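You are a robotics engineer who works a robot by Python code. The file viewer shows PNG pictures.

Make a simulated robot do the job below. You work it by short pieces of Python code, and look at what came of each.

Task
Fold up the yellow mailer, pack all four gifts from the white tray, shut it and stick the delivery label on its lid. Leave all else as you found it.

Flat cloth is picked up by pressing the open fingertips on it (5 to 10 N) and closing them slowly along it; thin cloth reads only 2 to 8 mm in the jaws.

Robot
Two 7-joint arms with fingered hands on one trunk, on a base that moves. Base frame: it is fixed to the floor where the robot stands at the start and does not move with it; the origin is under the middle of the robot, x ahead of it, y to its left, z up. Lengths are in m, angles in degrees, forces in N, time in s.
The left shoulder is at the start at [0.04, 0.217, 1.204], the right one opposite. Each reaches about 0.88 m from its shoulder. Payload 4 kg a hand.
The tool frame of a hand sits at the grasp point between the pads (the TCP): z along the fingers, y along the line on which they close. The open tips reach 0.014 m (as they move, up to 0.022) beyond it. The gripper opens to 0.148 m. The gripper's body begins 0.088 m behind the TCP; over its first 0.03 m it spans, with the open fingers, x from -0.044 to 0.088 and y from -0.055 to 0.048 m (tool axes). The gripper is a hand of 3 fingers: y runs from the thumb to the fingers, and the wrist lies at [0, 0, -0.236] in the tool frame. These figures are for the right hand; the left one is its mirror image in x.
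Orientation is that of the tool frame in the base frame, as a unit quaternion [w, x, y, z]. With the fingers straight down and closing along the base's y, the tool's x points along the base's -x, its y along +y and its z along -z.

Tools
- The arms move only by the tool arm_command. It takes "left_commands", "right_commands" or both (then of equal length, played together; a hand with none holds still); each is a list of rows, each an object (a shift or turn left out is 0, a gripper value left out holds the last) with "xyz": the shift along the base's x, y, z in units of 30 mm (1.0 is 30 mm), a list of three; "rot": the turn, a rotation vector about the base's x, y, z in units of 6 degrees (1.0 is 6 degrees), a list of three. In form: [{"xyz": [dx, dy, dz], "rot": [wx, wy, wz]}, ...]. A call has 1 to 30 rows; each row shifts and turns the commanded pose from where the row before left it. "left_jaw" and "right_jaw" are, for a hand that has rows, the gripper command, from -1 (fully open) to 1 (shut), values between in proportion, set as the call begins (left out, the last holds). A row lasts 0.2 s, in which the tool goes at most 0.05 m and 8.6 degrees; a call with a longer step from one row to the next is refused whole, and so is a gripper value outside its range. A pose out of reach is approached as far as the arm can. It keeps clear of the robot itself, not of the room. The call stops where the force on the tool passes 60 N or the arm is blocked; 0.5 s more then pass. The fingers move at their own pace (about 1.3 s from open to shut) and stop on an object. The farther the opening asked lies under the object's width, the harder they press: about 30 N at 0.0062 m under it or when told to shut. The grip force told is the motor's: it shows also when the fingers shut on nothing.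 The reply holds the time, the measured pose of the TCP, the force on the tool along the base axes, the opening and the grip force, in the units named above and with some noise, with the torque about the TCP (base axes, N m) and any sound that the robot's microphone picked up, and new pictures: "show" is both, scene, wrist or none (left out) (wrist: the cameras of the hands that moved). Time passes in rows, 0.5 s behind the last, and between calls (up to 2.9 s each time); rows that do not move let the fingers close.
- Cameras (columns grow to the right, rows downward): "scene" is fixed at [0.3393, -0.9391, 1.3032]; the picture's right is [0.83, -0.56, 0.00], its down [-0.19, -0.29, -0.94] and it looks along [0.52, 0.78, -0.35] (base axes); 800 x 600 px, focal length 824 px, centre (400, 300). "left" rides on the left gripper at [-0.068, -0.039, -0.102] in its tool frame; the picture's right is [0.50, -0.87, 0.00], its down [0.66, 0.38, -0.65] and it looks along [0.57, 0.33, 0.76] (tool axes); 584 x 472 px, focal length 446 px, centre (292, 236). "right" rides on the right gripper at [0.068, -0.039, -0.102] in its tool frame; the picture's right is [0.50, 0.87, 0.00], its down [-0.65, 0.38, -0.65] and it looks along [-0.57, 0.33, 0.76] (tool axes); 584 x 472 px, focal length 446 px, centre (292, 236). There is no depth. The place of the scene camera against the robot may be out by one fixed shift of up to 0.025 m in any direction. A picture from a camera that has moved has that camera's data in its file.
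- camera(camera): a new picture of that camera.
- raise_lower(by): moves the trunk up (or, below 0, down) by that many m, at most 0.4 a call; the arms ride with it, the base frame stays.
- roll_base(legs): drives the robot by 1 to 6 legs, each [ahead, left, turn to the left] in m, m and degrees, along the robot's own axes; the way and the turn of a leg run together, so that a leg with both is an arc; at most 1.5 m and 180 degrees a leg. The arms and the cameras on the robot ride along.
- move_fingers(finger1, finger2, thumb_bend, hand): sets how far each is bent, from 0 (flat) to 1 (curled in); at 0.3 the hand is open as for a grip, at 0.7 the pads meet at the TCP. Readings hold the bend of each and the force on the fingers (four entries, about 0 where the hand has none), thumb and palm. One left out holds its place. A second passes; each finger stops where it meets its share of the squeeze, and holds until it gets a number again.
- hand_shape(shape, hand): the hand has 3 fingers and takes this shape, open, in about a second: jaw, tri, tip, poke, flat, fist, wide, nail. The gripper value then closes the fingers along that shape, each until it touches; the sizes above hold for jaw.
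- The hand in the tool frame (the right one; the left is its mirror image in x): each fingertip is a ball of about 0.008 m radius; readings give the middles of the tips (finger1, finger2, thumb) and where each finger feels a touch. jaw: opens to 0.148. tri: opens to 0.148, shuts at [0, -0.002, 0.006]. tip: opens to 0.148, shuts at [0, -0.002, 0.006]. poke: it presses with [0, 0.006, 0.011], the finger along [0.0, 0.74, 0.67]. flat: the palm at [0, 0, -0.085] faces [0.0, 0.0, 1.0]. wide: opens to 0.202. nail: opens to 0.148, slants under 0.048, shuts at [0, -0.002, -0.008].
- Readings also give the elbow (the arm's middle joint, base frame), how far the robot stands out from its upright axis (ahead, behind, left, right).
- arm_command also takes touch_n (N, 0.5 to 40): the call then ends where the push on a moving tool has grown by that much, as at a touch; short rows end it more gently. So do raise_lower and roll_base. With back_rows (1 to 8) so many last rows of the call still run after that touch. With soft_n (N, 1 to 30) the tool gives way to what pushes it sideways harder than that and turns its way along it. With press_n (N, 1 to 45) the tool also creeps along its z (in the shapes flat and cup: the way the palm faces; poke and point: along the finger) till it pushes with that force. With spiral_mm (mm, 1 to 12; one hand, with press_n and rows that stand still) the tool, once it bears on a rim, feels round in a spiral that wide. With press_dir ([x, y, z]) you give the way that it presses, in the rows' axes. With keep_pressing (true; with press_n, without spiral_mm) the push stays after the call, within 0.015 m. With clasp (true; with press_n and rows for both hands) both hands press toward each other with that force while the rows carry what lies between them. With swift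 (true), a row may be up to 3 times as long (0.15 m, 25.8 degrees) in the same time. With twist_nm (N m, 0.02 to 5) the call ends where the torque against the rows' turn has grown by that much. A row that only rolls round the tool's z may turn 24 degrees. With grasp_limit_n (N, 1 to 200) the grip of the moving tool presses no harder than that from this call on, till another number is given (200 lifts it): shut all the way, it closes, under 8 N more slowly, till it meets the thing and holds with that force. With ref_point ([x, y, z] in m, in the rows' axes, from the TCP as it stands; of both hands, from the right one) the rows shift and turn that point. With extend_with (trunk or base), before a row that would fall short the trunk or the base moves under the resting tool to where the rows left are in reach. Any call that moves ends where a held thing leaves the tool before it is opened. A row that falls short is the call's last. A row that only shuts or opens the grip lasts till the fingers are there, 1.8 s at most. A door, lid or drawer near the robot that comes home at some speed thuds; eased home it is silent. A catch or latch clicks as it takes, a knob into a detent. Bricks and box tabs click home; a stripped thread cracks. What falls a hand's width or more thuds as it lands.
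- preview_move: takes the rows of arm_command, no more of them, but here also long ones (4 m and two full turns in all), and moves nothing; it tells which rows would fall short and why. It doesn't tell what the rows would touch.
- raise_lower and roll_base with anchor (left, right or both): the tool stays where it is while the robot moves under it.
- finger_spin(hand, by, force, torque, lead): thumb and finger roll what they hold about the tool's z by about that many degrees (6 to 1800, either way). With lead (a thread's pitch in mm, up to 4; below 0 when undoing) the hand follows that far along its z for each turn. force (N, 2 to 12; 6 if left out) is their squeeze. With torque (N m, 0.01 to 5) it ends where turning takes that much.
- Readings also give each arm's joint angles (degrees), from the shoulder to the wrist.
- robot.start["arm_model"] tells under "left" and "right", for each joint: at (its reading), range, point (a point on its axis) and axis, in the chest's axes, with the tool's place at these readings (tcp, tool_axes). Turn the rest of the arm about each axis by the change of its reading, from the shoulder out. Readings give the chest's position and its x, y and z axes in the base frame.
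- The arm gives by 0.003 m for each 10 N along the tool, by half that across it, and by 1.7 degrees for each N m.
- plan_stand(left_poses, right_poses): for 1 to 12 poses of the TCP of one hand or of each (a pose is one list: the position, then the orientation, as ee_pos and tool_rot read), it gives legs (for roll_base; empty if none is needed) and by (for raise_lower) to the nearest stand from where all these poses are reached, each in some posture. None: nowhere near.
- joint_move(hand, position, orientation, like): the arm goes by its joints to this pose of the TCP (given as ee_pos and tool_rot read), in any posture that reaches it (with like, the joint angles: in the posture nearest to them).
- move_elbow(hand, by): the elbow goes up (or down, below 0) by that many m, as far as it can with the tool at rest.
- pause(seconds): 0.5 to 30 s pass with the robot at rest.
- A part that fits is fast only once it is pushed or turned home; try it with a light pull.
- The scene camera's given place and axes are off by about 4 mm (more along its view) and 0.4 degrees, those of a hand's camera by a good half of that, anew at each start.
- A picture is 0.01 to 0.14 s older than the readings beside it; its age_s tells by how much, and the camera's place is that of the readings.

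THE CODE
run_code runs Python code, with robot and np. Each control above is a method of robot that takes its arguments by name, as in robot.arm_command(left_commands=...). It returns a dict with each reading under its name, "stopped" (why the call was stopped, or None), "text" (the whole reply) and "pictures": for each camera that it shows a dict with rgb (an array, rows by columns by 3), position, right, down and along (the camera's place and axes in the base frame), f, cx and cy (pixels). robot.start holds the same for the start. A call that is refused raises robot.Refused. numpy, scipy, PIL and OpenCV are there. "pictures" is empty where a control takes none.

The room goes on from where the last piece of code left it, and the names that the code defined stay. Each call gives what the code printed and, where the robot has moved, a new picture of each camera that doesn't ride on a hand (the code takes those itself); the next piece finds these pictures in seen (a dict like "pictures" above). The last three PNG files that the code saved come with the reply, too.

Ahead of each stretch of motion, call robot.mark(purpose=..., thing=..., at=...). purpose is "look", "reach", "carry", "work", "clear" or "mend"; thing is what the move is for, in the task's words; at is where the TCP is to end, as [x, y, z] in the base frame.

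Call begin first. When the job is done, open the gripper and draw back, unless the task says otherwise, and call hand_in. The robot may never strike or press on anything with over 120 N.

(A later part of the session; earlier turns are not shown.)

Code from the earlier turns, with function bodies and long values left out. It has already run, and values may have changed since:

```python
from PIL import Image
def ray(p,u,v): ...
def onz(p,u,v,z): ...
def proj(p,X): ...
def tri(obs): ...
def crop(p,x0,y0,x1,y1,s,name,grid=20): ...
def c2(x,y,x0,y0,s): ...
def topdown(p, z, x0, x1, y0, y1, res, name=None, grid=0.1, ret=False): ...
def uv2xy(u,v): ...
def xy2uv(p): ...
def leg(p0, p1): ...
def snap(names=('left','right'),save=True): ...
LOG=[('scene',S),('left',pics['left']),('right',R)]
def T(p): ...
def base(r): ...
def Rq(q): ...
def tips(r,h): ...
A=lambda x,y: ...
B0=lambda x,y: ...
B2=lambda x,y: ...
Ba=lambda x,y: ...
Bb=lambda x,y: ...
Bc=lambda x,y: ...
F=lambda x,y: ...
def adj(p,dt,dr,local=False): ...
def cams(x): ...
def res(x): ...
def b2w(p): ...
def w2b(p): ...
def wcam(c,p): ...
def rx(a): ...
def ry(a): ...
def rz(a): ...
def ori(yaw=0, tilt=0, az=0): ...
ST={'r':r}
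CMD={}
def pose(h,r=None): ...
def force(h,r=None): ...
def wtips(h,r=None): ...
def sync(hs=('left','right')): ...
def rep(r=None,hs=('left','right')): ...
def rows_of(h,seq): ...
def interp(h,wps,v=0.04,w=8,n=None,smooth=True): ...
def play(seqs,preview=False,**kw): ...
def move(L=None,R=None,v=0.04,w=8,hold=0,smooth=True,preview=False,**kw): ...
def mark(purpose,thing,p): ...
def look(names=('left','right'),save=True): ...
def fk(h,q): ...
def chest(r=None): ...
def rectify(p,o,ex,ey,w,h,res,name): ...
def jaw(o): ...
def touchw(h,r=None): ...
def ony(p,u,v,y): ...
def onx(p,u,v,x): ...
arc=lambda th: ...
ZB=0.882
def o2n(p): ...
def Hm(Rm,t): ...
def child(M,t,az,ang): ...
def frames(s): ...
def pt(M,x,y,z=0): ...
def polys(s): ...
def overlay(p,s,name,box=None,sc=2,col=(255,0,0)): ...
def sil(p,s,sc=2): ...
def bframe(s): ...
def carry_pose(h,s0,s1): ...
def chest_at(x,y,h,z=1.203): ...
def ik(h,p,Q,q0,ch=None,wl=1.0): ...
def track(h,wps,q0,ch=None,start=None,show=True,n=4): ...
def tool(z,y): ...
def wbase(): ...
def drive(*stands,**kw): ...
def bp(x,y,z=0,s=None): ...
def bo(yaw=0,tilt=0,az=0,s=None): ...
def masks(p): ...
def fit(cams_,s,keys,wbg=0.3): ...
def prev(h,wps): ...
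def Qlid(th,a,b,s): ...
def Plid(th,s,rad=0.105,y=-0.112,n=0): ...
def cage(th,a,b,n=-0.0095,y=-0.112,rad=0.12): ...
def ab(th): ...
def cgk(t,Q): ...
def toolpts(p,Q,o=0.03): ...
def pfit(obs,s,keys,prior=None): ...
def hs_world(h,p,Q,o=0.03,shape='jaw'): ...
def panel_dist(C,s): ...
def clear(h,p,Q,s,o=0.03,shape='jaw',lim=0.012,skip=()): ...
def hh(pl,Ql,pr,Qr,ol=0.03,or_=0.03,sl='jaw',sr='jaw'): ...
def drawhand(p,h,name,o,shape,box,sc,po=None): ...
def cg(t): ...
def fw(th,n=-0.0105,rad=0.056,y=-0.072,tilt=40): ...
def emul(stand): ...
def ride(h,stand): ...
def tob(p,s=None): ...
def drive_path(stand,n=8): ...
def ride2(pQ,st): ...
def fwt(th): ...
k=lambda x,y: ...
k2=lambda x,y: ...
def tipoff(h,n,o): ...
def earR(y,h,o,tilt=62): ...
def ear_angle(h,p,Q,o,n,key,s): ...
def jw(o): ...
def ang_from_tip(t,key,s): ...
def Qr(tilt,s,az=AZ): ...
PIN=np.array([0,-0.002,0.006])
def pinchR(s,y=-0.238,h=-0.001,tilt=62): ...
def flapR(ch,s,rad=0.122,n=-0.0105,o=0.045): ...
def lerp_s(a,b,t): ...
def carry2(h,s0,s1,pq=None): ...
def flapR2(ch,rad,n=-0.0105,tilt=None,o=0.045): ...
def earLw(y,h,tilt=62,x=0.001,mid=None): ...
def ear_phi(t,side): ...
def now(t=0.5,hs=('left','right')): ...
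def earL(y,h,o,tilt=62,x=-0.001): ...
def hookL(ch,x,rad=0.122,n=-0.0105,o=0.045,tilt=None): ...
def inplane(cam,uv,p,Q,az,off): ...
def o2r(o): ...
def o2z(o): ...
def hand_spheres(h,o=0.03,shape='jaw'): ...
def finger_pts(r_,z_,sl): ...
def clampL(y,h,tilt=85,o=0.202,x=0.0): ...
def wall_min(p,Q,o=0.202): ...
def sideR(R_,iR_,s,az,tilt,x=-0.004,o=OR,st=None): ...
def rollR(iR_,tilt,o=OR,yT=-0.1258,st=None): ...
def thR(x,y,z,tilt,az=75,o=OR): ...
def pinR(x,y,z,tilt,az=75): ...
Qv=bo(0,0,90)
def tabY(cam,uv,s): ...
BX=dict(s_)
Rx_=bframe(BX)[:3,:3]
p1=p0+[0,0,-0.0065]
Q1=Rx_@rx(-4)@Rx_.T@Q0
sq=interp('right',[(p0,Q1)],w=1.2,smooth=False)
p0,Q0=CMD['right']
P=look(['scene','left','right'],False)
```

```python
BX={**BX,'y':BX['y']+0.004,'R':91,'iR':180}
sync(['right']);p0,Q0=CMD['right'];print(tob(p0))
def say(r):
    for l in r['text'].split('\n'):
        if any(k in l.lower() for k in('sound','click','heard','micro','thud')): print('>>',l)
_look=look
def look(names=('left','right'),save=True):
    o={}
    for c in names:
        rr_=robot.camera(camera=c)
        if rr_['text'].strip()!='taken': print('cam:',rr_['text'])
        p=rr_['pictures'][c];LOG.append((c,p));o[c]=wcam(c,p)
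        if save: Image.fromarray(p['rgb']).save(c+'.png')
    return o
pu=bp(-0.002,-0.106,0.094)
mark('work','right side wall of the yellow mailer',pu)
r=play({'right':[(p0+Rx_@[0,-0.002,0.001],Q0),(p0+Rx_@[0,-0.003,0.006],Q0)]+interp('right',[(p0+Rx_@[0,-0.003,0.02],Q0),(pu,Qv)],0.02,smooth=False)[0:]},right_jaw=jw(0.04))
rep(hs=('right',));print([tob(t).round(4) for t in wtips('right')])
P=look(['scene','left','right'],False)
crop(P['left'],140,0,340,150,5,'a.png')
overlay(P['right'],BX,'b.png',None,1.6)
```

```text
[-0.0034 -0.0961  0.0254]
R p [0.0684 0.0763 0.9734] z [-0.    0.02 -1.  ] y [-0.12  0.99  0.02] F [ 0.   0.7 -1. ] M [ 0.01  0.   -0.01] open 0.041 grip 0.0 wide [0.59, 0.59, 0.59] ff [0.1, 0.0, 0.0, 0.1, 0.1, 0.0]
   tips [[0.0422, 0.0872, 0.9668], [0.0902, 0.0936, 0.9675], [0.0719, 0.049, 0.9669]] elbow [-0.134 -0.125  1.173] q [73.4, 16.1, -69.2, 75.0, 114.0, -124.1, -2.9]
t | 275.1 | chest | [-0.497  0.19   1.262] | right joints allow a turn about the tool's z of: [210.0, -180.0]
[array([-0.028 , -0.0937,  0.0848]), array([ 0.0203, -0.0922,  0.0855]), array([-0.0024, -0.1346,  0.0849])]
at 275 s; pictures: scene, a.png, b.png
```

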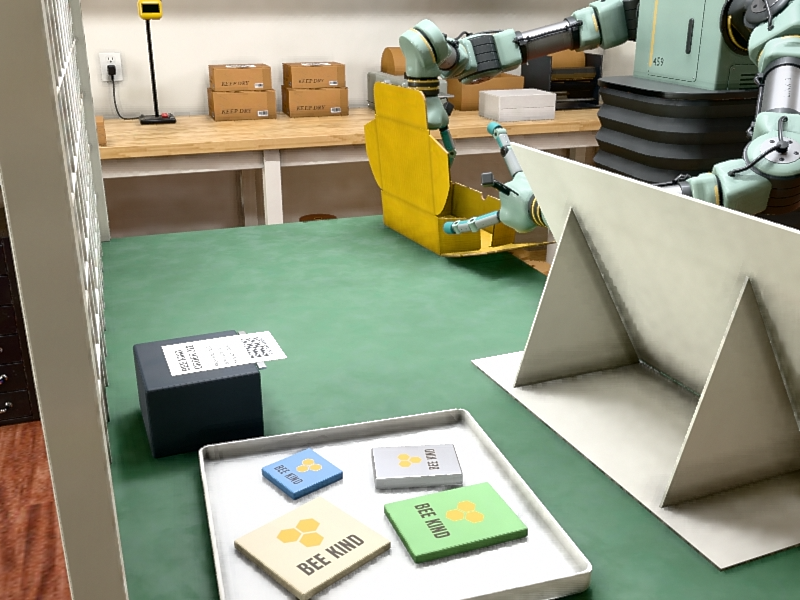

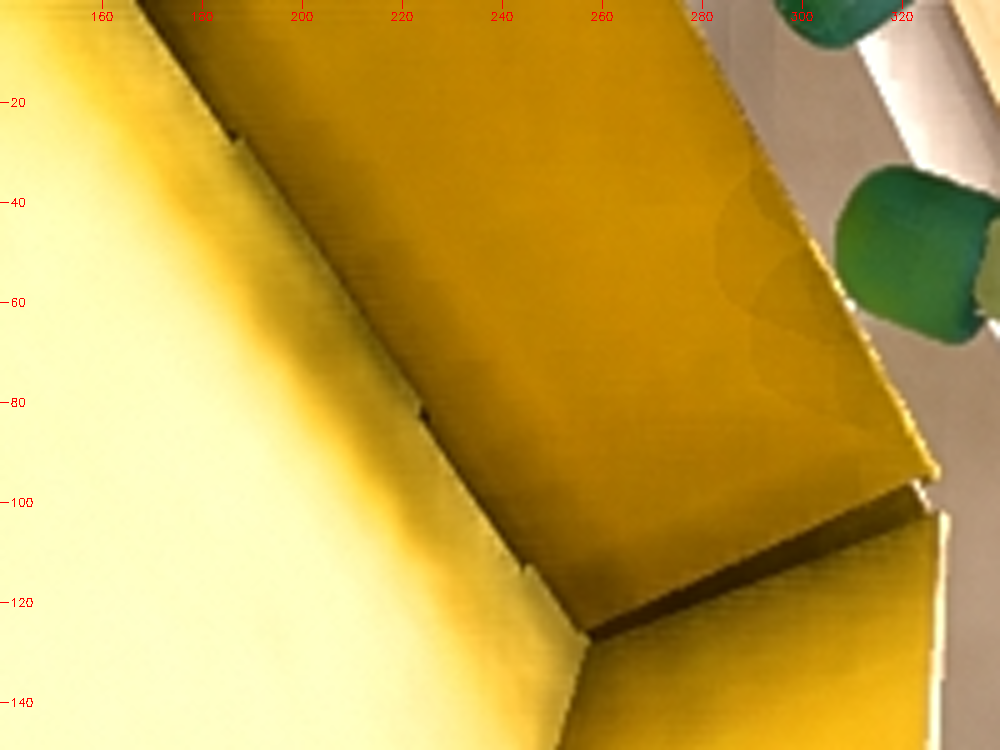

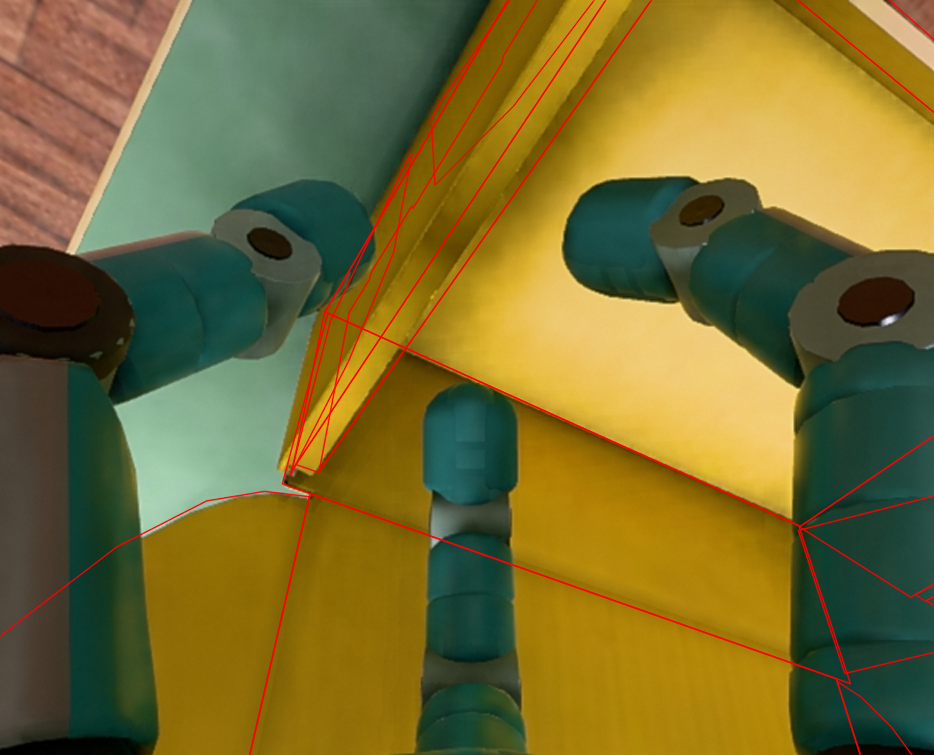

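```python
rc=P['right']
for uv in ((318,473),(440,290),(628,0),(280,466),(420,215),(572,0)): print(tob(onz(rc,uv[0]/1.6,uv[1]/1.6,ZB+0.0725)).round(4))
c=P['left']
for uv in ((327.5,94.5),(277,0)): print('L',tob(ray(c,*uv)*0+onz(c,*uv,ZB+0.0725)).round(4))
crop(rc,160,180,330,330,6,'a.png')
```

```text
[ 0.0683 -0.1084  0.0725]
[ 0.0034 -0.1097  0.0725]
[-0.0586 -0.1116  0.0725]
[ 0.0707 -0.1178  0.0725]
[-0.0095 -0.1214  0.0725]
[-0.0541 -0.1191  0.0725]
Traceback (most recent call last):
  File "code123", line 4, in <module>
    for uv in ((327.5,94.5),(277,0)): print('L',tob(ray(c,*uv)*0+onz(c,*uv,ZB+0.0725)).round(4))
                                                    ~~~~~~~~~~~~^~~~~~~~~~~~~~~~~~~~~
ValueError: operands could not be broadcast together with shapes (0,) (3,)
at 275 s; pictures: none, as the robot has not moved
```

```python
BX={**BX,'y':BX['y']-0.0015,'yaw':BX['yaw']+0.6}
sync(['right']);Qv=bo(0,0,90)
def topR(z,y=-0.1108): return bp(0,y,z)-Qv@(tipoff('right','f1',0.041)+tipoff('right','f2',0.041))/2,Qv
mark('work','right side wall of the yellow mailer',topR(0.08)[0])
r=move(R=[topR(0.087,-0.104),topR(0.085)],v=0.01,smooth=False)
r=play({'right':[CMD['right']]*6},press_n=20,press_dir=[0,0,-1]);say(r)
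rep(hs=('right',));print([tob(t).round(4) for t in wtips('right')])
P=look(['scene','left','right'],False)
crop(P['left'],140,0,340,150,5,'a.png')
overlay(P['right'],BX,'b.png',None,1.6)
```

```text
>> heard: click, click
R p [0.0749 0.0594 0.9649] z [ 0.01  0.01 -1.  ] y [-0.12  0.99  0.01] F [-0.9 -0.8 19.4] M [0.27 0.12 0.03] open 0.0413 grip 0.1 wide [0.6, 0.6, 0.59] ff [11.4, 8.3, 0.0, 0.1, 0.0, 0.0]
   tips [[0.0492, 0.07, 0.9604], [0.0976, 0.0749, 0.9611], [0.0783, 0.032, 0.9587]] elbow [-0.138 -0.13   1.161] q [72.5, 17.0, -68.6, 73.1, 111.9, -123.2, -6.0]
t | 277.8 | chest | [-0.499  0.189  1.262] | left_mean force: [-0.18, -0.03, -0.05] | right_mean force: [0.86, -0.12, 11.3] | right_touch: [[0.0225, 0.014, 0.0137], [-0.0218, 0.0136, 0.0147], -] | right joints allow a turn about the tool's z of: [190.0, -180.0] | heard: click, click
[array([-0.0238, -0.1097,  0.0784]), array([ 0.0248, -0.1103,  0.0791]), array([ 0.0007, -0.1507,  0.0767])]
at 278 s; pictures: scene, a.png, b.png
```

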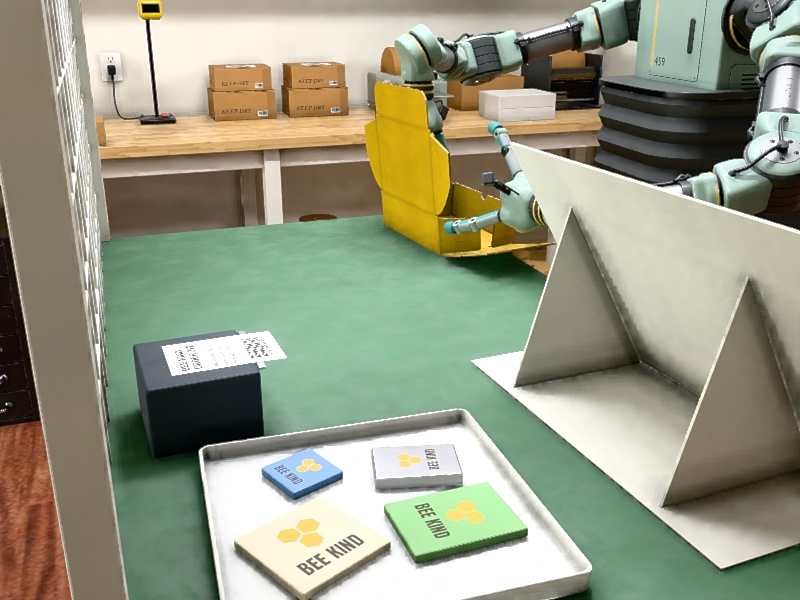

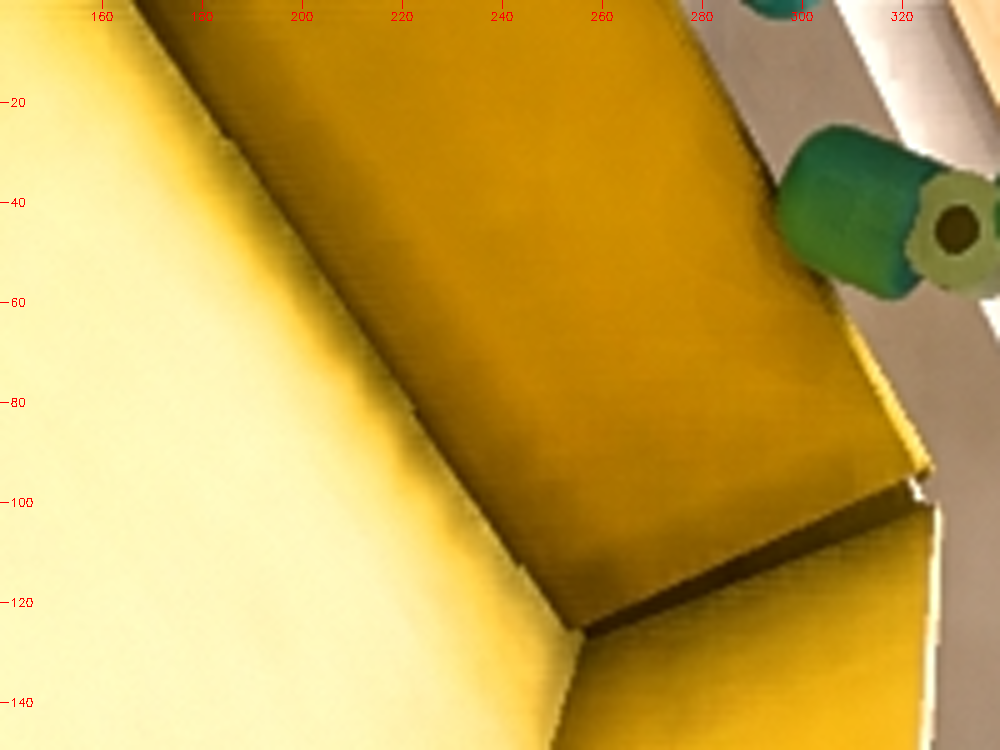

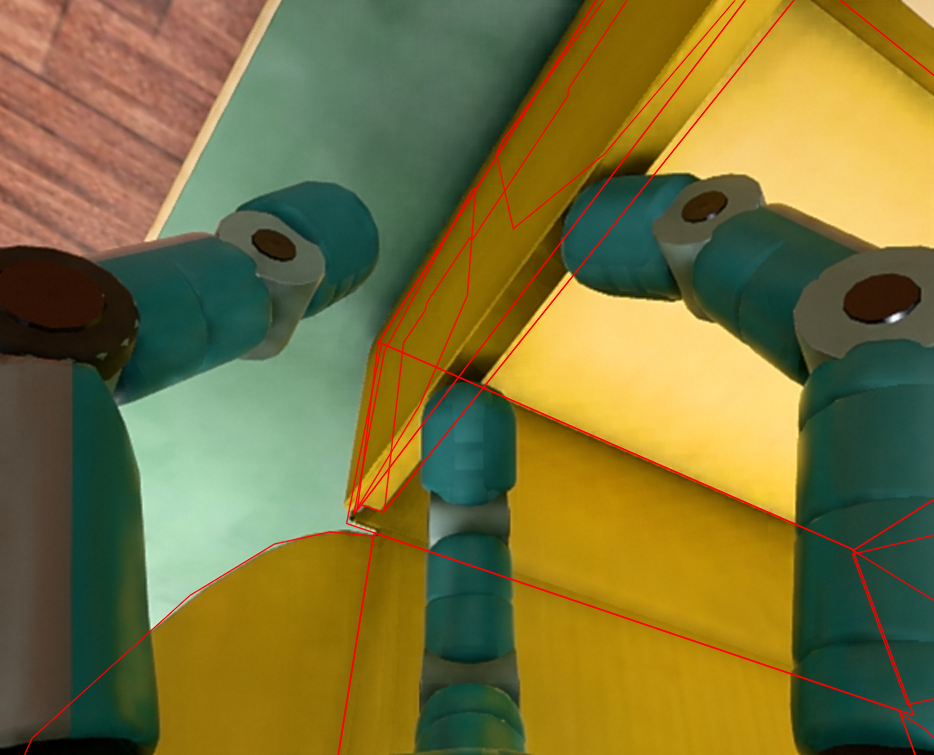

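```python
BX={**BX,'y':BX['y']-0.0005,'F':85,'B':84.5,'L':14,'iL':5,'eFR':90,'eBR':90}
def pinL(x,y,z,tilt,az=270,yaw=None): Q=bo(az-90 if yaw is None else yaw,tilt,az);return bp(x,y,z)-Q@PIN,Q
sync()
QRp=bo(-20,7,60);pRp=bp(0.002,-0.032,0.021)
wR=[(CMD['right'][0]+[0,0,0.018],CMD['right'][1]),(bp(0.002,-0.07,0.112),bo(-8,3,60)),(bp(0.002,-0.036,0.085),bo(-16,6,60)),(pRp,QRp)]
wL=[(bp(0,0.185,0.12),bo(45,72,270)),(bp(0,0.19,0.115),bo(110,52,270)),pinL(0,0.172,0.055,31,yaw=172),pinL(0,0.168,0.046,28)]
N=interp('left',wL,0.03,8.3,0);print(N)
for i,((p,Q),(p2,Q2)) in enumerate(zip(interp('left',wL,0.03,8.3,N),interp('right',wR,0.03,8,N))):
    o=max(0,0.16-0.03*i);print(i,tob(p).round(3),clear('left',p,Q,BX,o,lim=0.01),'|',tob(p2).round(3),clear('right',p2,Q2,BX,0.041,lim=0.01))
prev('left',wL);prev('right',wR)
_=track('left',wL,ST['r']['left_joint angles'])
```

```text
24
0 [-0.001  0.143  0.105]  | [ 0.001 -0.123  0.087] sR-f1tip:2 sR-f2tip:2 iR-f1tip:4 iR-f2tip:4 sR-f10:4 sR-f20:5 R-f1tip:5 R-f2tip:5 iR-f10:6 iR-f20:7 R-f10:8 R-f20:8 eBR-f2tip:9 eFR-f1tip:9
1 [-0.001  0.151  0.108]  | [ 0.001 -0.123  0.095] sR-f1tip:10 sR-f2tip:10
2 [-0.001  0.159  0.111]  | [ 0.001 -0.121  0.101] 
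3 [-0.001  0.167  0.114]  | [ 0.001 -0.114  0.103] 
4 [-0.     0.175  0.116]  | [ 0.001 -0.106  0.104] 
5 [-0.     0.183  0.119]  | [ 0.001 -0.098  0.106] 
6 [-0.     0.185  0.12 ]  | [ 0.001 -0.091  0.108] 
7 [-0.     0.186  0.119]  | [ 0.002 -0.083  0.109] 
8 [-0.     0.187  0.118]  | [ 0.002 -0.075  0.111] 
9 [-0.     0.187  0.118]  | [ 0.002 -0.068  0.111] 
10 [-0.     0.188  0.117]  | [ 0.002 -0.062  0.106] 
11 [-0.     0.188  0.117]  | [ 0.002 -0.056  0.101] 
12 [-0.     0.189  0.116]  | [ 0.002 -0.05   0.096] 
13 [-0.     0.19   0.115]  | [ 0.002 -0.044  0.091] 
14 [-0.     0.189  0.112]  | [ 0.002 -0.038  0.086] 
15 [-0.     0.187  0.105]  | [ 0.002 -0.036  0.079] 
16 [-0.     0.185  0.098]  | [ 0.002 -0.035  0.072] 
17 [-0.     0.183  0.091]  | [ 0.002 -0.035  0.064] 
18 [-0.     0.181  0.085]  | [ 0.002 -0.034  0.056] 
19 [-0.     0.179  0.078]  | [ 0.002 -0.034  0.048] 
20 [-0.     0.176  0.071]  | [ 0.002 -0.033  0.04 ] iR-th2:8 sR-th2:9 iR-th1:9
21 [-0.     0.174  0.064]  | [ 0.002 -0.033  0.033] iR-th2:7 sR-th2:9 iR-th1:10
22 [-0.     0.171  0.057]  | [ 0.002 -0.032  0.025] base-thtip:7 iR-th2:8 base-th0:10
23 [-0.     0.169  0.052] eBL-f20:8 eBL-f21:9 | [ 0.002 -0.032  0.021] base-thtip:4 base-th0:6 table-thtip:6 iR-th2:8 base-f1tip:8 base-f2tip:9
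every row is in reach
left fingertips at the last pose, as now bent (base frame): [[1.277, 0.107, 0.955], [1.125, 0.128, 0.955], [1.184, -0.024, 0.895]]
every row is in reach
right fingertips at the last pose, as now bent (base frame): [[1.241, 0.254, 0.889], [1.198, 0.277, 0.89], [1.238, 0.302, 0.884]]
l [0.04  0.365 1.002] err 0.0 q [ 52.  55. -64.  80. -54.  68. -63.] elb [-0.25  0.68  1.13] wr [0.01 0.59 1.07]
l [0.039 0.37  0.997] err 0.0 q [ 71.  57. -83.  88. -68.  62.  23.] elb [-0.22  0.68  1.19] wr [0.02 0.55 1.14]
l [0.041 0.353 0.943] err 0.0 q [ 80.  49. -96.  91. -91.  62. 107.] elb [-0.18  0.65  1.21] wr [0.03 0.47 1.15]
l [0.041 0.349 0.934] err 0.0 q [ 79.  47. -95.  91. -96.  65. 118.] elb [-0.18  0.64  1.21] wr [0.03 0.46 1.14]
at 278 s; pictures: scene
```

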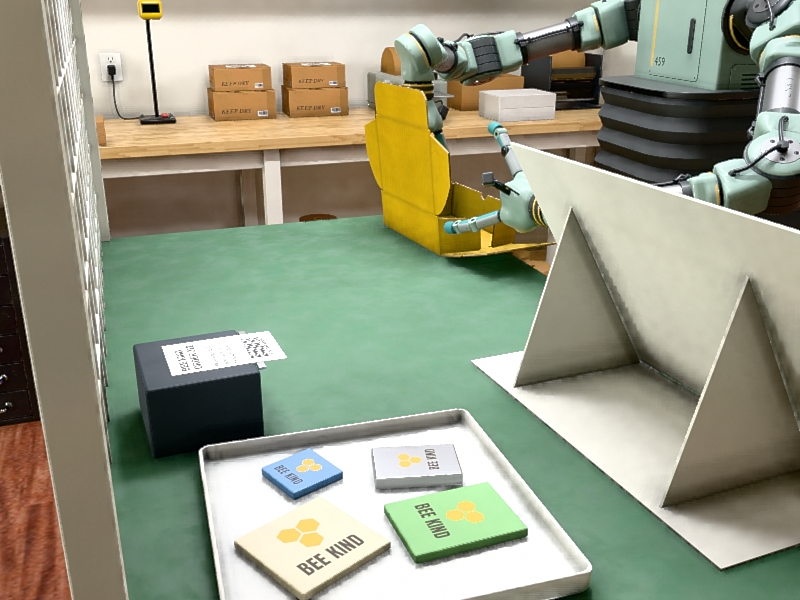

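```python
wR=[(p+[0,0,0.008],Q) for p,Q in wR]
mark('reach','left ears of the yellow mailer',wL[-1][0])
r=move(L=wL,R=wR,v=0.03,w=8.3,left_jaw=jw(0.002));say(r)
rep();sync()
mark('work','yellow mailer (hold it down)',bp(0.002,-0.032,0.014))
r=play({'right':[(pRp+[0,0,-0.002],QRp)]*6},press_n=24,press_dir=[0,0,-1],keep_pressing=True)
rep(hs=('right',))
P=look(['scene','left','right'],False)
overlay(P['scene'],BX,'a.png',(280,60,600,300),3)
overlay(P['left'],BX,'c.png',None,1.5)
overlay(P['right'],BX,'b.png',None,1.5)
```

```text
L p [0.0427 0.3495 0.9331] z [ 0.05 -0.47 -0.88] y [ 0.1  -0.88  0.47] F [-0.7 -0.1  1. ] M [-0.    0.01  0.  ] open 0.0099 grip 0.1 wide [0.65, 0.68, 0.68] ff [0.1, 0.0, 0.0, 0.0, 0.0, 0.0]
   tips [[0.0281, 0.3358, 0.9324], [0.0532, 0.3425, 0.9304], [0.0412, 0.3584, 0.9215]] elbow [-0.17   0.638  1.234] q [85.3, 47.7, -105.2, 92.1, -88.9, 57.8, 119.2]
R p [0.0638 0.1479 0.9006] z [ 0.04  0.1  -0.99] y [0.23 0.97 0.11] F [0.1 0.5 0.5] M [-0.02  0.03  0.02] open 0.0403 grip 0.2 wide [0.59, 0.59, 0.59] ff [0.0, 0.0, 0.0, 0.0, 0.4, 0.0]
   tips [[0.0435, 0.1679, 0.8957], [0.0907, 0.1561, 0.896], [0.0578, 0.1218, 0.8916]] elbow [-0.139 -0.083  1.124] q [65.8, 9.5, -70.2, 71.0, 98.6, -108.8, 11.2]
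t | 283.2 | chest | [-0.496  0.189  1.265] | right_touch: [-, -, [0.0049, -0.0295, 0.0148]] | left joints allow a turn about the tool's z of: [290.0, -50.0] | right joints allow a turn about the tool's z of: [160.0, -180.0]
R p [0.0684 0.1485 0.8994] z [ 0.05  0.1  -0.99] y [0.23 0.97 0.1 ] F [-4.  -2.2 27.4] M [-0.67  0.33 -0.06] open 0.039 grip 0.1 wide [0.59, 0.59, 0.6] ff [0.0, 0.0, 0.0, 0.0, 27.4, 0.0]
   tips [[0.0481, 0.1686, 0.8943], [0.0953, 0.1567, 0.8949], [0.063, 0.1245, 0.8917]] elbow [-0.141 -0.076  1.126] q [65.7, 8.5, -69.8, 68.5, 97.7, -108.1, 9.5]
t | 285.1 | chest | [-0.501  0.188  1.266] | left_mean force: [0.08, 0.06, -0.14] | right_mean force: [3.75, 2.49, 21.33] | right_still pressing with: 24 | right_touch: [-, -, [0.0041, -0.0273, 0.0137]] | right joints allow a turn about the tool's z of: [160.0, -180.0]
at 285 s; pictures: scene, a.png, c.png, b.png
```

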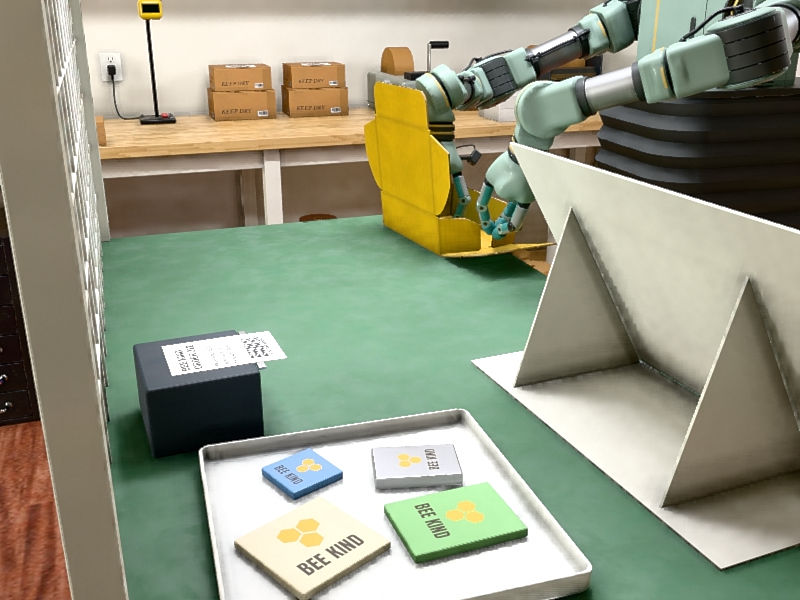

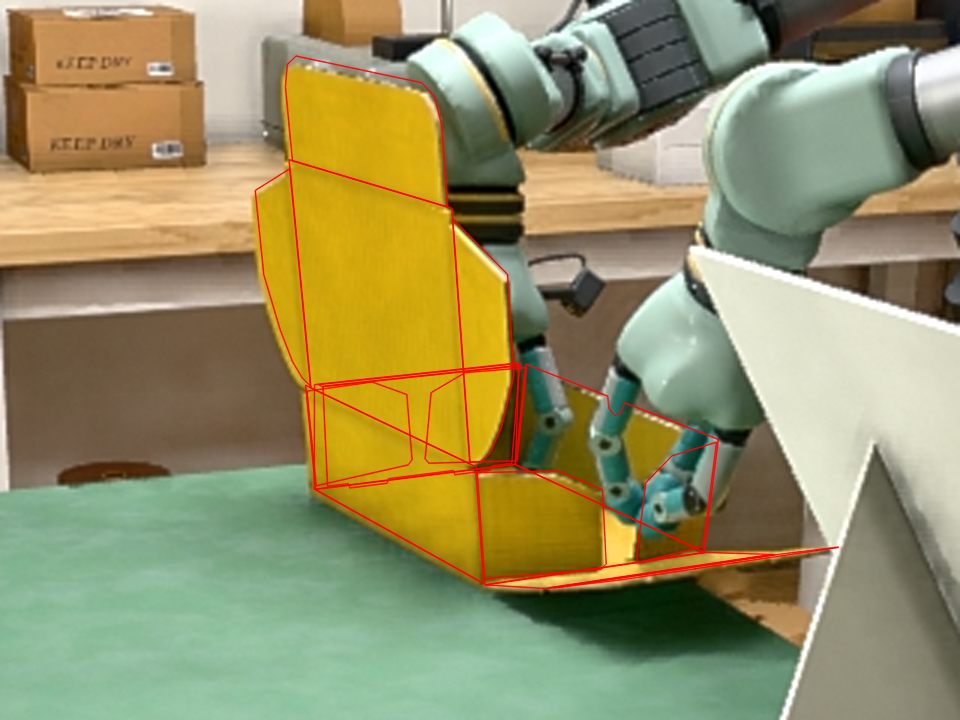

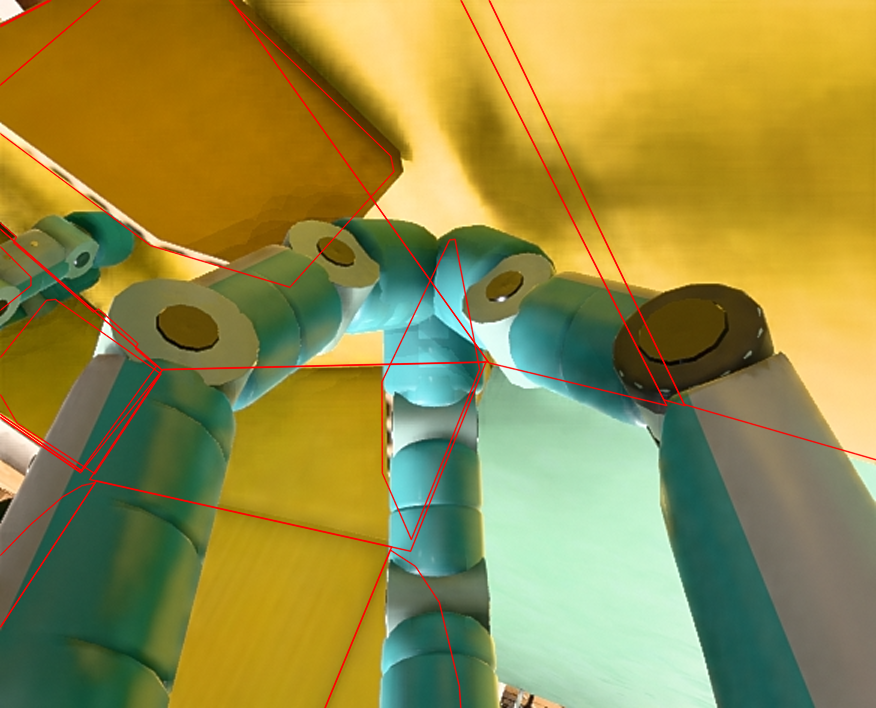

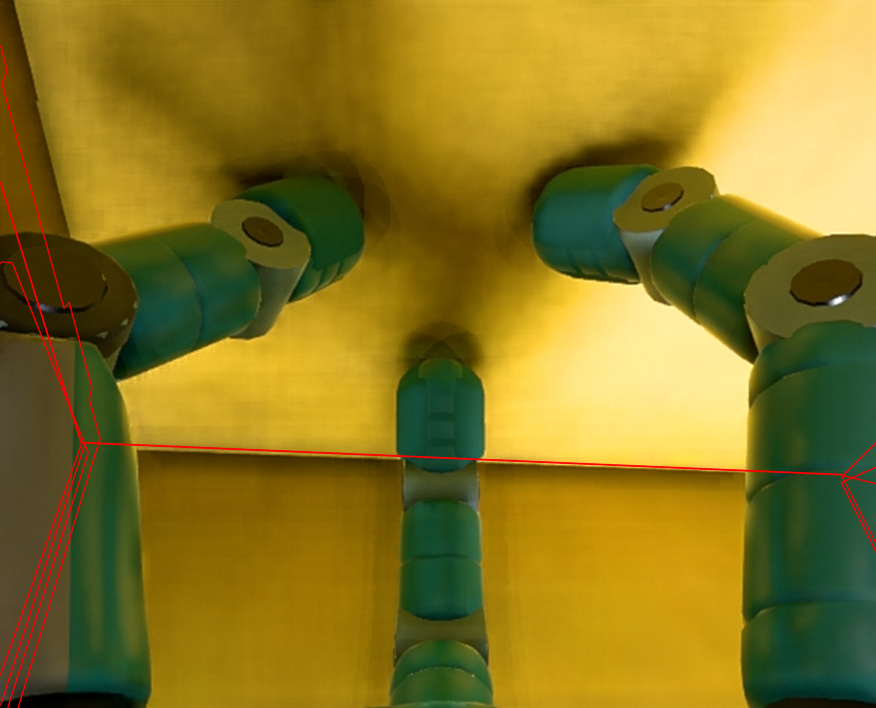

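```python
sync(['left'])
wp=[pinL(0,0.14,0.044,27),pinL(0,0.117,0.044,26)]
mark('work','left ears of the yellow mailer',wp[-1][0])
r=move(L=wp,v=0.013);say(r)
rep();print([tob(t).round(4) for t in wtips('left')])
P=look(['scene','left'],False)
S6={**BX,'L':27,'iL':8,'eFL':98,'eBL':98}
overlay(P['scene'],S6,'a.png',(350,160,570,280),4.5)
overlay(P['left'],S6,'c.png',None,1.5)
```

```text
L p [0.0496 0.2984 0.9298] z [ 0.05 -0.44 -0.9 ] y [ 0.1  -0.89  0.44] F [0.1 0.8 0.2] M [-0.03 -0.01 -0.04] open 0.0 grip 19.7 wide [0.7, 0.7, 0.7] ff [0.3, 0.3, 0.0, 0.0, 0.1, 0.0]
   tips [[0.0439, 0.2923, 0.9269], [0.054, 0.2922, 0.926], [0.0493, 0.3003, 0.9219]] elbow [-0.141  0.6    1.235] q [85.6, 39.9, -105.8, 90.2, -92.6, 57.5, 127.1]
R p [0.0677 0.1493 0.9   ] z [ 0.05  0.1  -0.99] y [0.23 0.97 0.11] F [-1.2  0.4 22.9] M [-0.61  0.27  0.02] open 0.0405 grip 0.1 wide [0.59, 0.59, 0.59] ff [0.0, 0.1, 0.0, 0.1, 23.5, 0.1]
   tips [[0.0474, 0.1693, 0.895], [0.0946, 0.1575, 0.8956], [0.0626, 0.124, 0.8923]] elbow [-0.142 -0.076  1.123] q [65.7, 8.7, -69.8, 69.0, 97.7, -107.9, 9.6]
t | 287.6 | chest | [-0.5    0.189  1.265] | right_still pressing with: 24 | right_touch: [-, -, [0.0037, -0.0294, 0.0137]] | left joints allow a turn about the tool's z of: [300.0, -40.0]
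[array([-0.004 ,  0.1123,  0.0449]), array([0.0061, 0.111 , 0.044 ]), array([0.0023, 0.1196, 0.0399])]
at 288 s; pictures: scene, a.png, c.png
```

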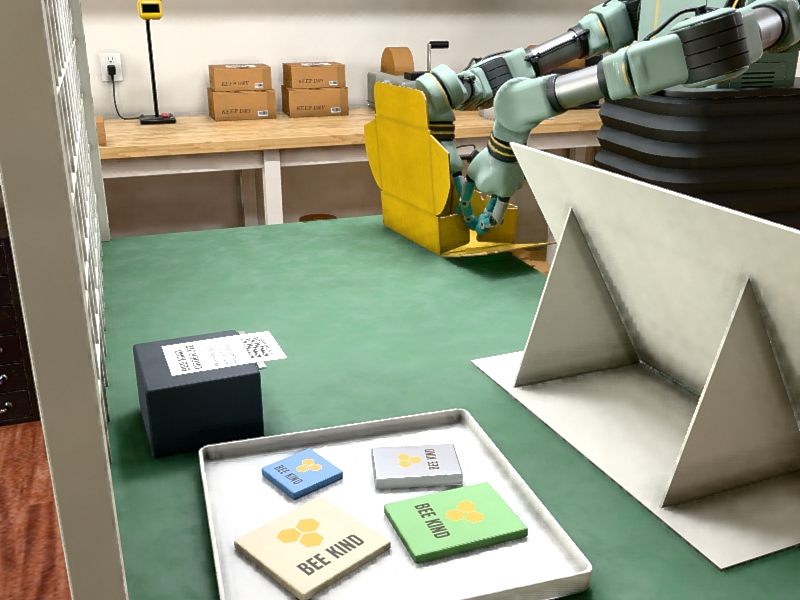

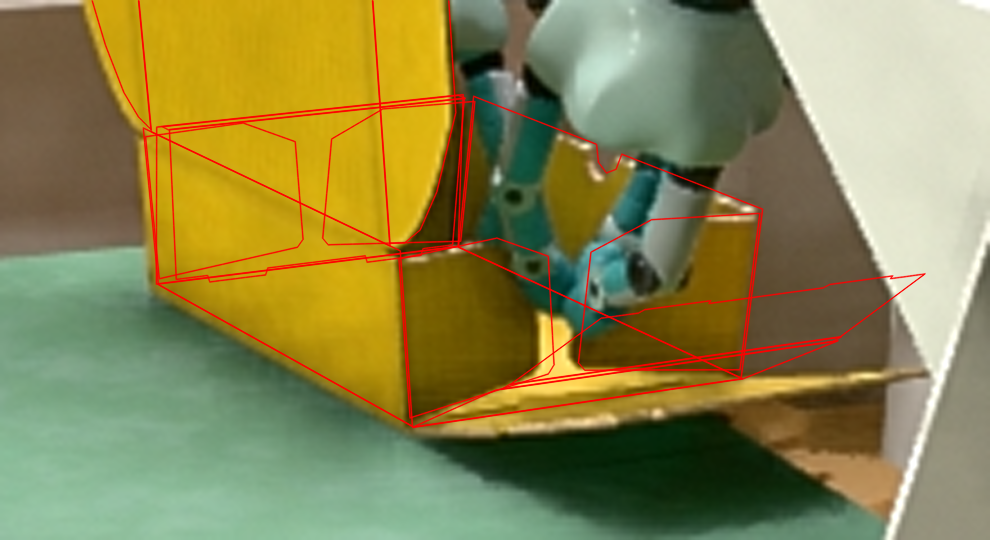

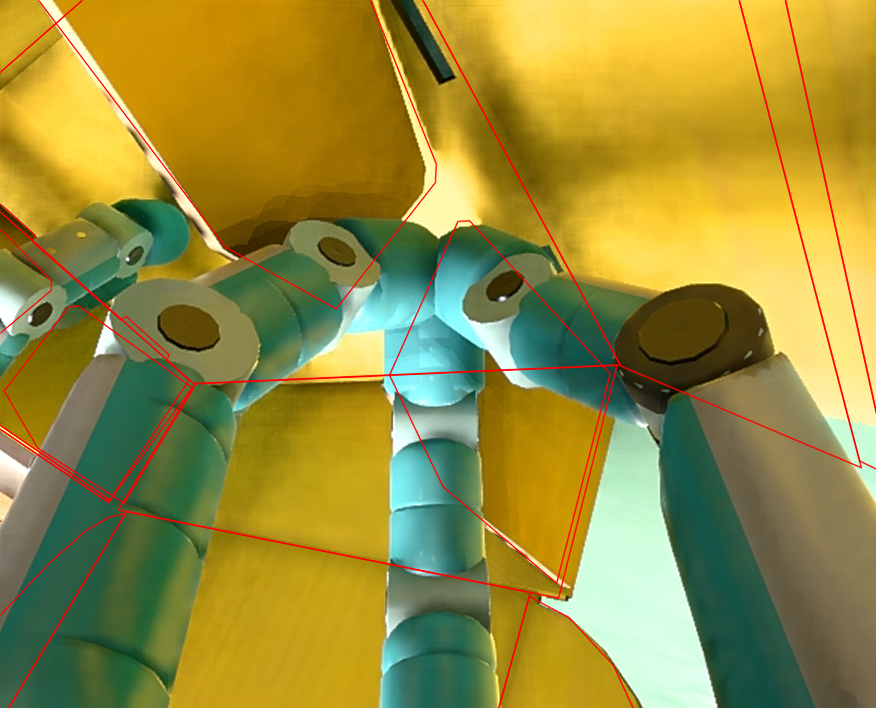

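```python
BX={**BX,'x':BX['x']+0.001,'y':BX['y']+0.0008,'L':14,'iL':4,'eFL':71,'eBL':71}
OL=0.066
def sideL(L_,iL_,s,az,tilt,x=-0.003,o=OL,st=None,gap=0):
    S={**(st or BX),'L':L_,'iL':iL_};S['eFL']=S['eBL']=float(np.interp(L_,[20,30,60,90],[71,80,87,90]));M=frames(S)['iL'];Q=bo(az-90,tilt,az,S)
    p=pt(M,s,-x,-0.01)-Q@(tipoff('left','f1',o)+tipoff('left','f2',o))/2
    C,Rr_,N=hs_world('left',p,Q,o);l=(C-M[:3,3])@M[:3,:3];m=(l[:,0]>0)&(l[:,0]<0.069)&(abs(l[:,1])<0.072)&(np.arange(len(C))<32)
    p=p-M[:3,2]*(np.max((l[:,2]+0.002+Rr_)[m])+gap);return p,Q,S
phL=[(14,4,0.054,274,78,-0.062),(22,7,0.053,274,78,-0.062),(31,10,0.051,272,77,-0.062),(41,14,0.049,268,75,-0.058),(52,18,0.047,265,72,-0.04),(63,22,0.045,265,68,-0.018),(75,26,0.043,268,64,-0.005),(88,32,0.042,270,60,-0.003)]
for a in phL:
    p,Q,S=sideL(*a);print(a,tob(p).round(3),[tob(p+Q@tipoff('left',n,OL)).round(3).tolist() for n in('f1','f2','th')],clear('left',p,Q,S,OL,lim=0.009))
p,Q,S=sideL(*phL[0],gap=0.003);print(clear('left',p,Q,S,OL,lim=0.02))
wA=[pinL(0,0.152,0.047,27)]
wB=[(bp(-0.02,0.22,0.1),bo(183,46,273)),(bp(-0.055,0.285,0.075),bo(186,66,276)),(bp(-0.066,0.29,0.02),bo(186,77,276)),(bp(-0.064,0.275,0.001),bo(185,78,275)),(p,Q)]
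for i,(p,Q) in enumerate(interp('left',wA+wB,0.025)): print(i,tob(p).round(3),clear('left',p,Q,BX,OL if i>3 else 0.01*i,lim=0.012),'wrist',(p-0.236*Q[:,2]).round(2))
prev('left',wA+wB+[sideL(*a)[:2] for a in phL])
_=track('left',wA+wB+[sideL(*a)[:2] for a in phL[::2]],ST['r']['left_joint angles'])
```

```text
(14, 4, 0.054, 274, 78, -0.062) [-0.063  0.253  0.005] [[-0.097, 0.241, 0.023], [-0.027, 0.246, 0.023], [-0.063, 0.256, -0.036]] iL-f20:0 iL-f21:2 iL-f2tip:3
(22, 7, 0.053, 274, 78, -0.062) [-0.063  0.246  0.027] [[-0.097, 0.233, 0.046], [-0.027, 0.238, 0.046], [-0.063, 0.248, -0.014]] iL-f20:0 iL-f2tip:1 iL-f21:2
(31, 10, 0.051, 272, 77, -0.062) [-0.062  0.234  0.047] [[-0.097, 0.223, 0.066], [-0.027, 0.225, 0.066], [-0.062, 0.237, 0.006]] iL-f2tip:0 iL-f20:0 iL-f21:2
(41, 14, 0.049, 268, 75, -0.058) [-0.058  0.219  0.066] [[-0.093, 0.21, 0.084], [-0.023, 0.207, 0.084], [-0.057, 0.224, 0.025]] iL-f2tip:0 iL-f20:1 iL-f21:4
(52, 18, 0.047, 265, 72, -0.04) [-0.039  0.201  0.082] [[-0.075, 0.192, 0.1], [-0.005, 0.186, 0.1], [-0.038, 0.207, 0.042]] iL-f2tip:0 iL-f20:1 iL-f1tip:7 iL-f21:7
(63, 22, 0.045, 265, 68, -0.018) [-0.017  0.178  0.095] [[-0.053, 0.168, 0.111], [0.017, 0.162, 0.111], [-0.016, 0.188, 0.055]] iL-f2tip:0 iL-f20:2 iL-f1tip:6 iL-f10:8
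(75, 26, 0.043, 268, 64, -0.005) [-0.005  0.15   0.102] [[-0.04, 0.137, 0.117], [0.03, 0.135, 0.117], [-0.004, 0.163, 0.063]] iL-f2tip:0 iL-f1tip:2 iL-f20:2 iL-f10:5
(88, 32, 0.042, 270, 60, -0.003) [-0.003  0.119  0.102] [[-0.038, 0.104, 0.116], [0.032, 0.104, 0.116], [-0.003, 0.134, 0.064]] iL-f1tip:0 iL-f2tip:0 iL-f10:3 iL-f20:3 L-thtip:7 sL-thtip:8
iL-f20:3 iL-f21:4 iL-f2tip:6
0 [-0.001  0.13   0.051] eFL-f11:1 eBL-f21:2 eFL-thtip:3 eFL-th0:3 eFL-f10:3 eBL-f20:3 eBL-thtip:4 eBL-th0:5 eFL-f1tip:5 eBL-f2tip:5 wrist [0.03 0.41 1.14]
1 [-0.     0.154  0.054] eBL-f20:0 eFL-f10:0 eFL-f1tip:0 eBL-f2tip:1 eBL-f21:3 eFL-f11:3 wrist [0.03 0.44 1.15]
2 [-0.006  0.174  0.068]  wrist [0.02 0.48 1.15]
3 [-0.012  0.194  0.082]  wrist [0.01 0.52 1.15]
4 [-0.018  0.214  0.096]  wrist [-0.01  0.55  1.15]
5 [-0.028  0.234  0.094] iL-thtip:12 wrist [-0.02  0.59  1.13]
6 [-0.039  0.255  0.086]  wrist [-0.04  0.62  1.1 ]
7 [-0.05   0.276  0.078]  wrist [-0.06  0.66  1.07]
8 [-0.058  0.286  0.061]  wrist [-0.08  0.67  1.03]
9 [-0.063  0.288  0.037]  wrist [-0.08  0.68  0.99]
10 [-0.065  0.285  0.014]  wrist [-0.08  0.68  0.95]
11 [-0.063  0.267  0.001] iL-f20:10 iL-f2tip:11 wrist [-0.08  0.67  0.93]
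12 [-0.063  0.254  0.002] iL-f20:3 iL-f21:4 iL-f2tip:6 wrist [-0.07  0.65  0.93]
every row is in reach
left fingertips at the last pose, as now bent (base frame): [[1.213, 0.132, 0.984], [1.203, 0.135, 0.983], [1.206, 0.129, 0.975]]
l [0.044 0.334 0.935] err 0.0 q [  82.   45. -100.   90.  -94.   62.  121.] elb [-0.16  0.62  1.22] wr [0.03 0.44 1.15]
l [0.017 0.398 0.982] err 0.0 q [ 72.  62. -87.  94. -74.  58. 101.] elb [-0.25  0.7   1.21] wr [-0.01  0.57  1.15]
l [-0.025  0.459  0.957] err 0.0 q [ 48.  70. -73.  87. -42.  60.  62.] elb [-0.32  0.73  1.17] wr [-0.07  0.67  1.05]
l [-0.037  0.463  0.902] err 0.0 q [ 36.  63. -69.  72. -33.  73.  38.] elb [-0.31  0.71  1.12] wr [-0.09  0.69  0.96]
l [-0.033  0.448  0.883] err 0.0 q [ 35.  59. -69.  68. -34.  75.  36.] elb [-0.3   0.69  1.1 ] wr [-0.08  0.67  0.93]
l [-0.03   0.427  0.884] err 0.0 q [ 36.  57. -69.  69. -34.  73.  38.] elb [-0.3   0.69  1.09] wr [-0.07  0.65  0.93]
l [-0.029  0.427  0.887] err 0.0 q [ 36.  58. -69.  70. -34.  72.  39.] elb [-0.3   0.69  1.1 ] wr [-0.07  0.65  0.94]
l [-0.027  0.408  0.929] err 0.0 q [ 41.  61. -70.  79. -36.  67.  48.] elb [-0.3   0.7   1.12] wr [-0.06  0.63  0.98]
l [0.    0.377 0.964] err 0.0 q [ 53.  57. -75.  78. -46.  71.  58.] elb [-0.25  0.68  1.14] wr [-0.01  0.6   1.04]
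l [0.04  0.331 0.984] err 0.0 q [ 62.  53. -79.  82. -54.  60.  78.] elb [-0.22  0.66  1.16] wr [0.02 0.54 1.09]
at 288 s; pictures: scene
```

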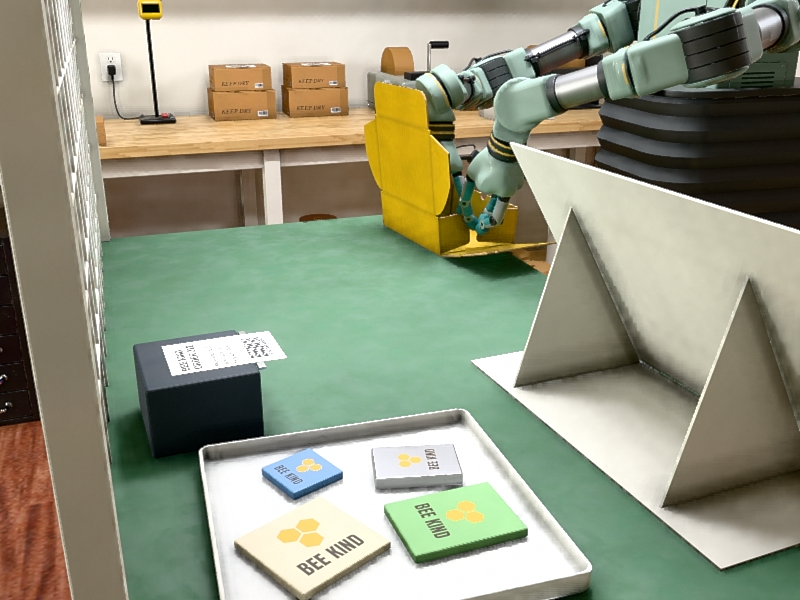

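```python
mark('clear','left ears of the yellow mailer',wA[-1][0])
r=move(L=wA,v=0.009,smooth=False)
mark('reach','left side wall of the yellow mailer',wB[-1][0])
r=move(L=wB,v=0.027,left_jaw=jw(OL));say(r)
rep();print([tob(t).round(4) for t in wtips('left')])
P=look(['scene','left'],False)
overlay(P['scene'],BX,'a.png',(350,160,570,280),4.5)
overlay(P['left'],BX,'c.png',None,1.5)
```

```text
L p [-0.0272  0.4281  0.8821] z [ 0.18 -0.96 -0.21] y [ 0.04 -0.2   0.98] F [0.2 0.5 0.3] M [-0.    0.04 -0.01] open 0.0664 grip 0.1 wide [0.52, 0.52, 0.52] ff [0.0, 0.1, 0.1, 0.0, 0.0, 0.1]
   tips [[-0.0603, 0.4119, 0.8997], [0.0099, 0.425, 0.9015], [-0.0277, 0.4307, 0.8408]] elbow [-0.292  0.689  1.103] q [39.3, 58.1, -75.2, 69.8, -29.6, 71.8, 35.4]
R p [0.0686 0.1492 0.9009] z [ 0.05  0.1  -0.99] y [0.23 0.97 0.11] F [-1.7 -0.  23.9] M [-0.6   0.24 -0.05] open 0.0395 grip 0.0 wide [0.59, 0.59, 0.6] ff [0.1, 0.0, 0.0, 0.0, 23.9, 0.0]
   tips [[0.0483, 0.1692, 0.8959], [0.0955, 0.1573, 0.8965], [0.0629, 0.1244, 0.8937]] elbow [-0.139 -0.078  1.123] q [65.7, 8.7, -69.8, 68.8, 97.7, -107.9, 9.4]
t | 291.6 | chest | [-0.5    0.19   1.266] | right_still pressing with: 24 | right_touch: [-, -, [0.0037, -0.0279, 0.0145]] | left joints allow a turn about the tool's z of: [220.0, -170.0]
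[array([-0.095 ,  0.2422,  0.0177]), array([-0.0238,  0.2473,  0.0195]), array([-0.0605,  0.2572, -0.0412])]
at 292 s; pictures: scene, a.png, c.png
```

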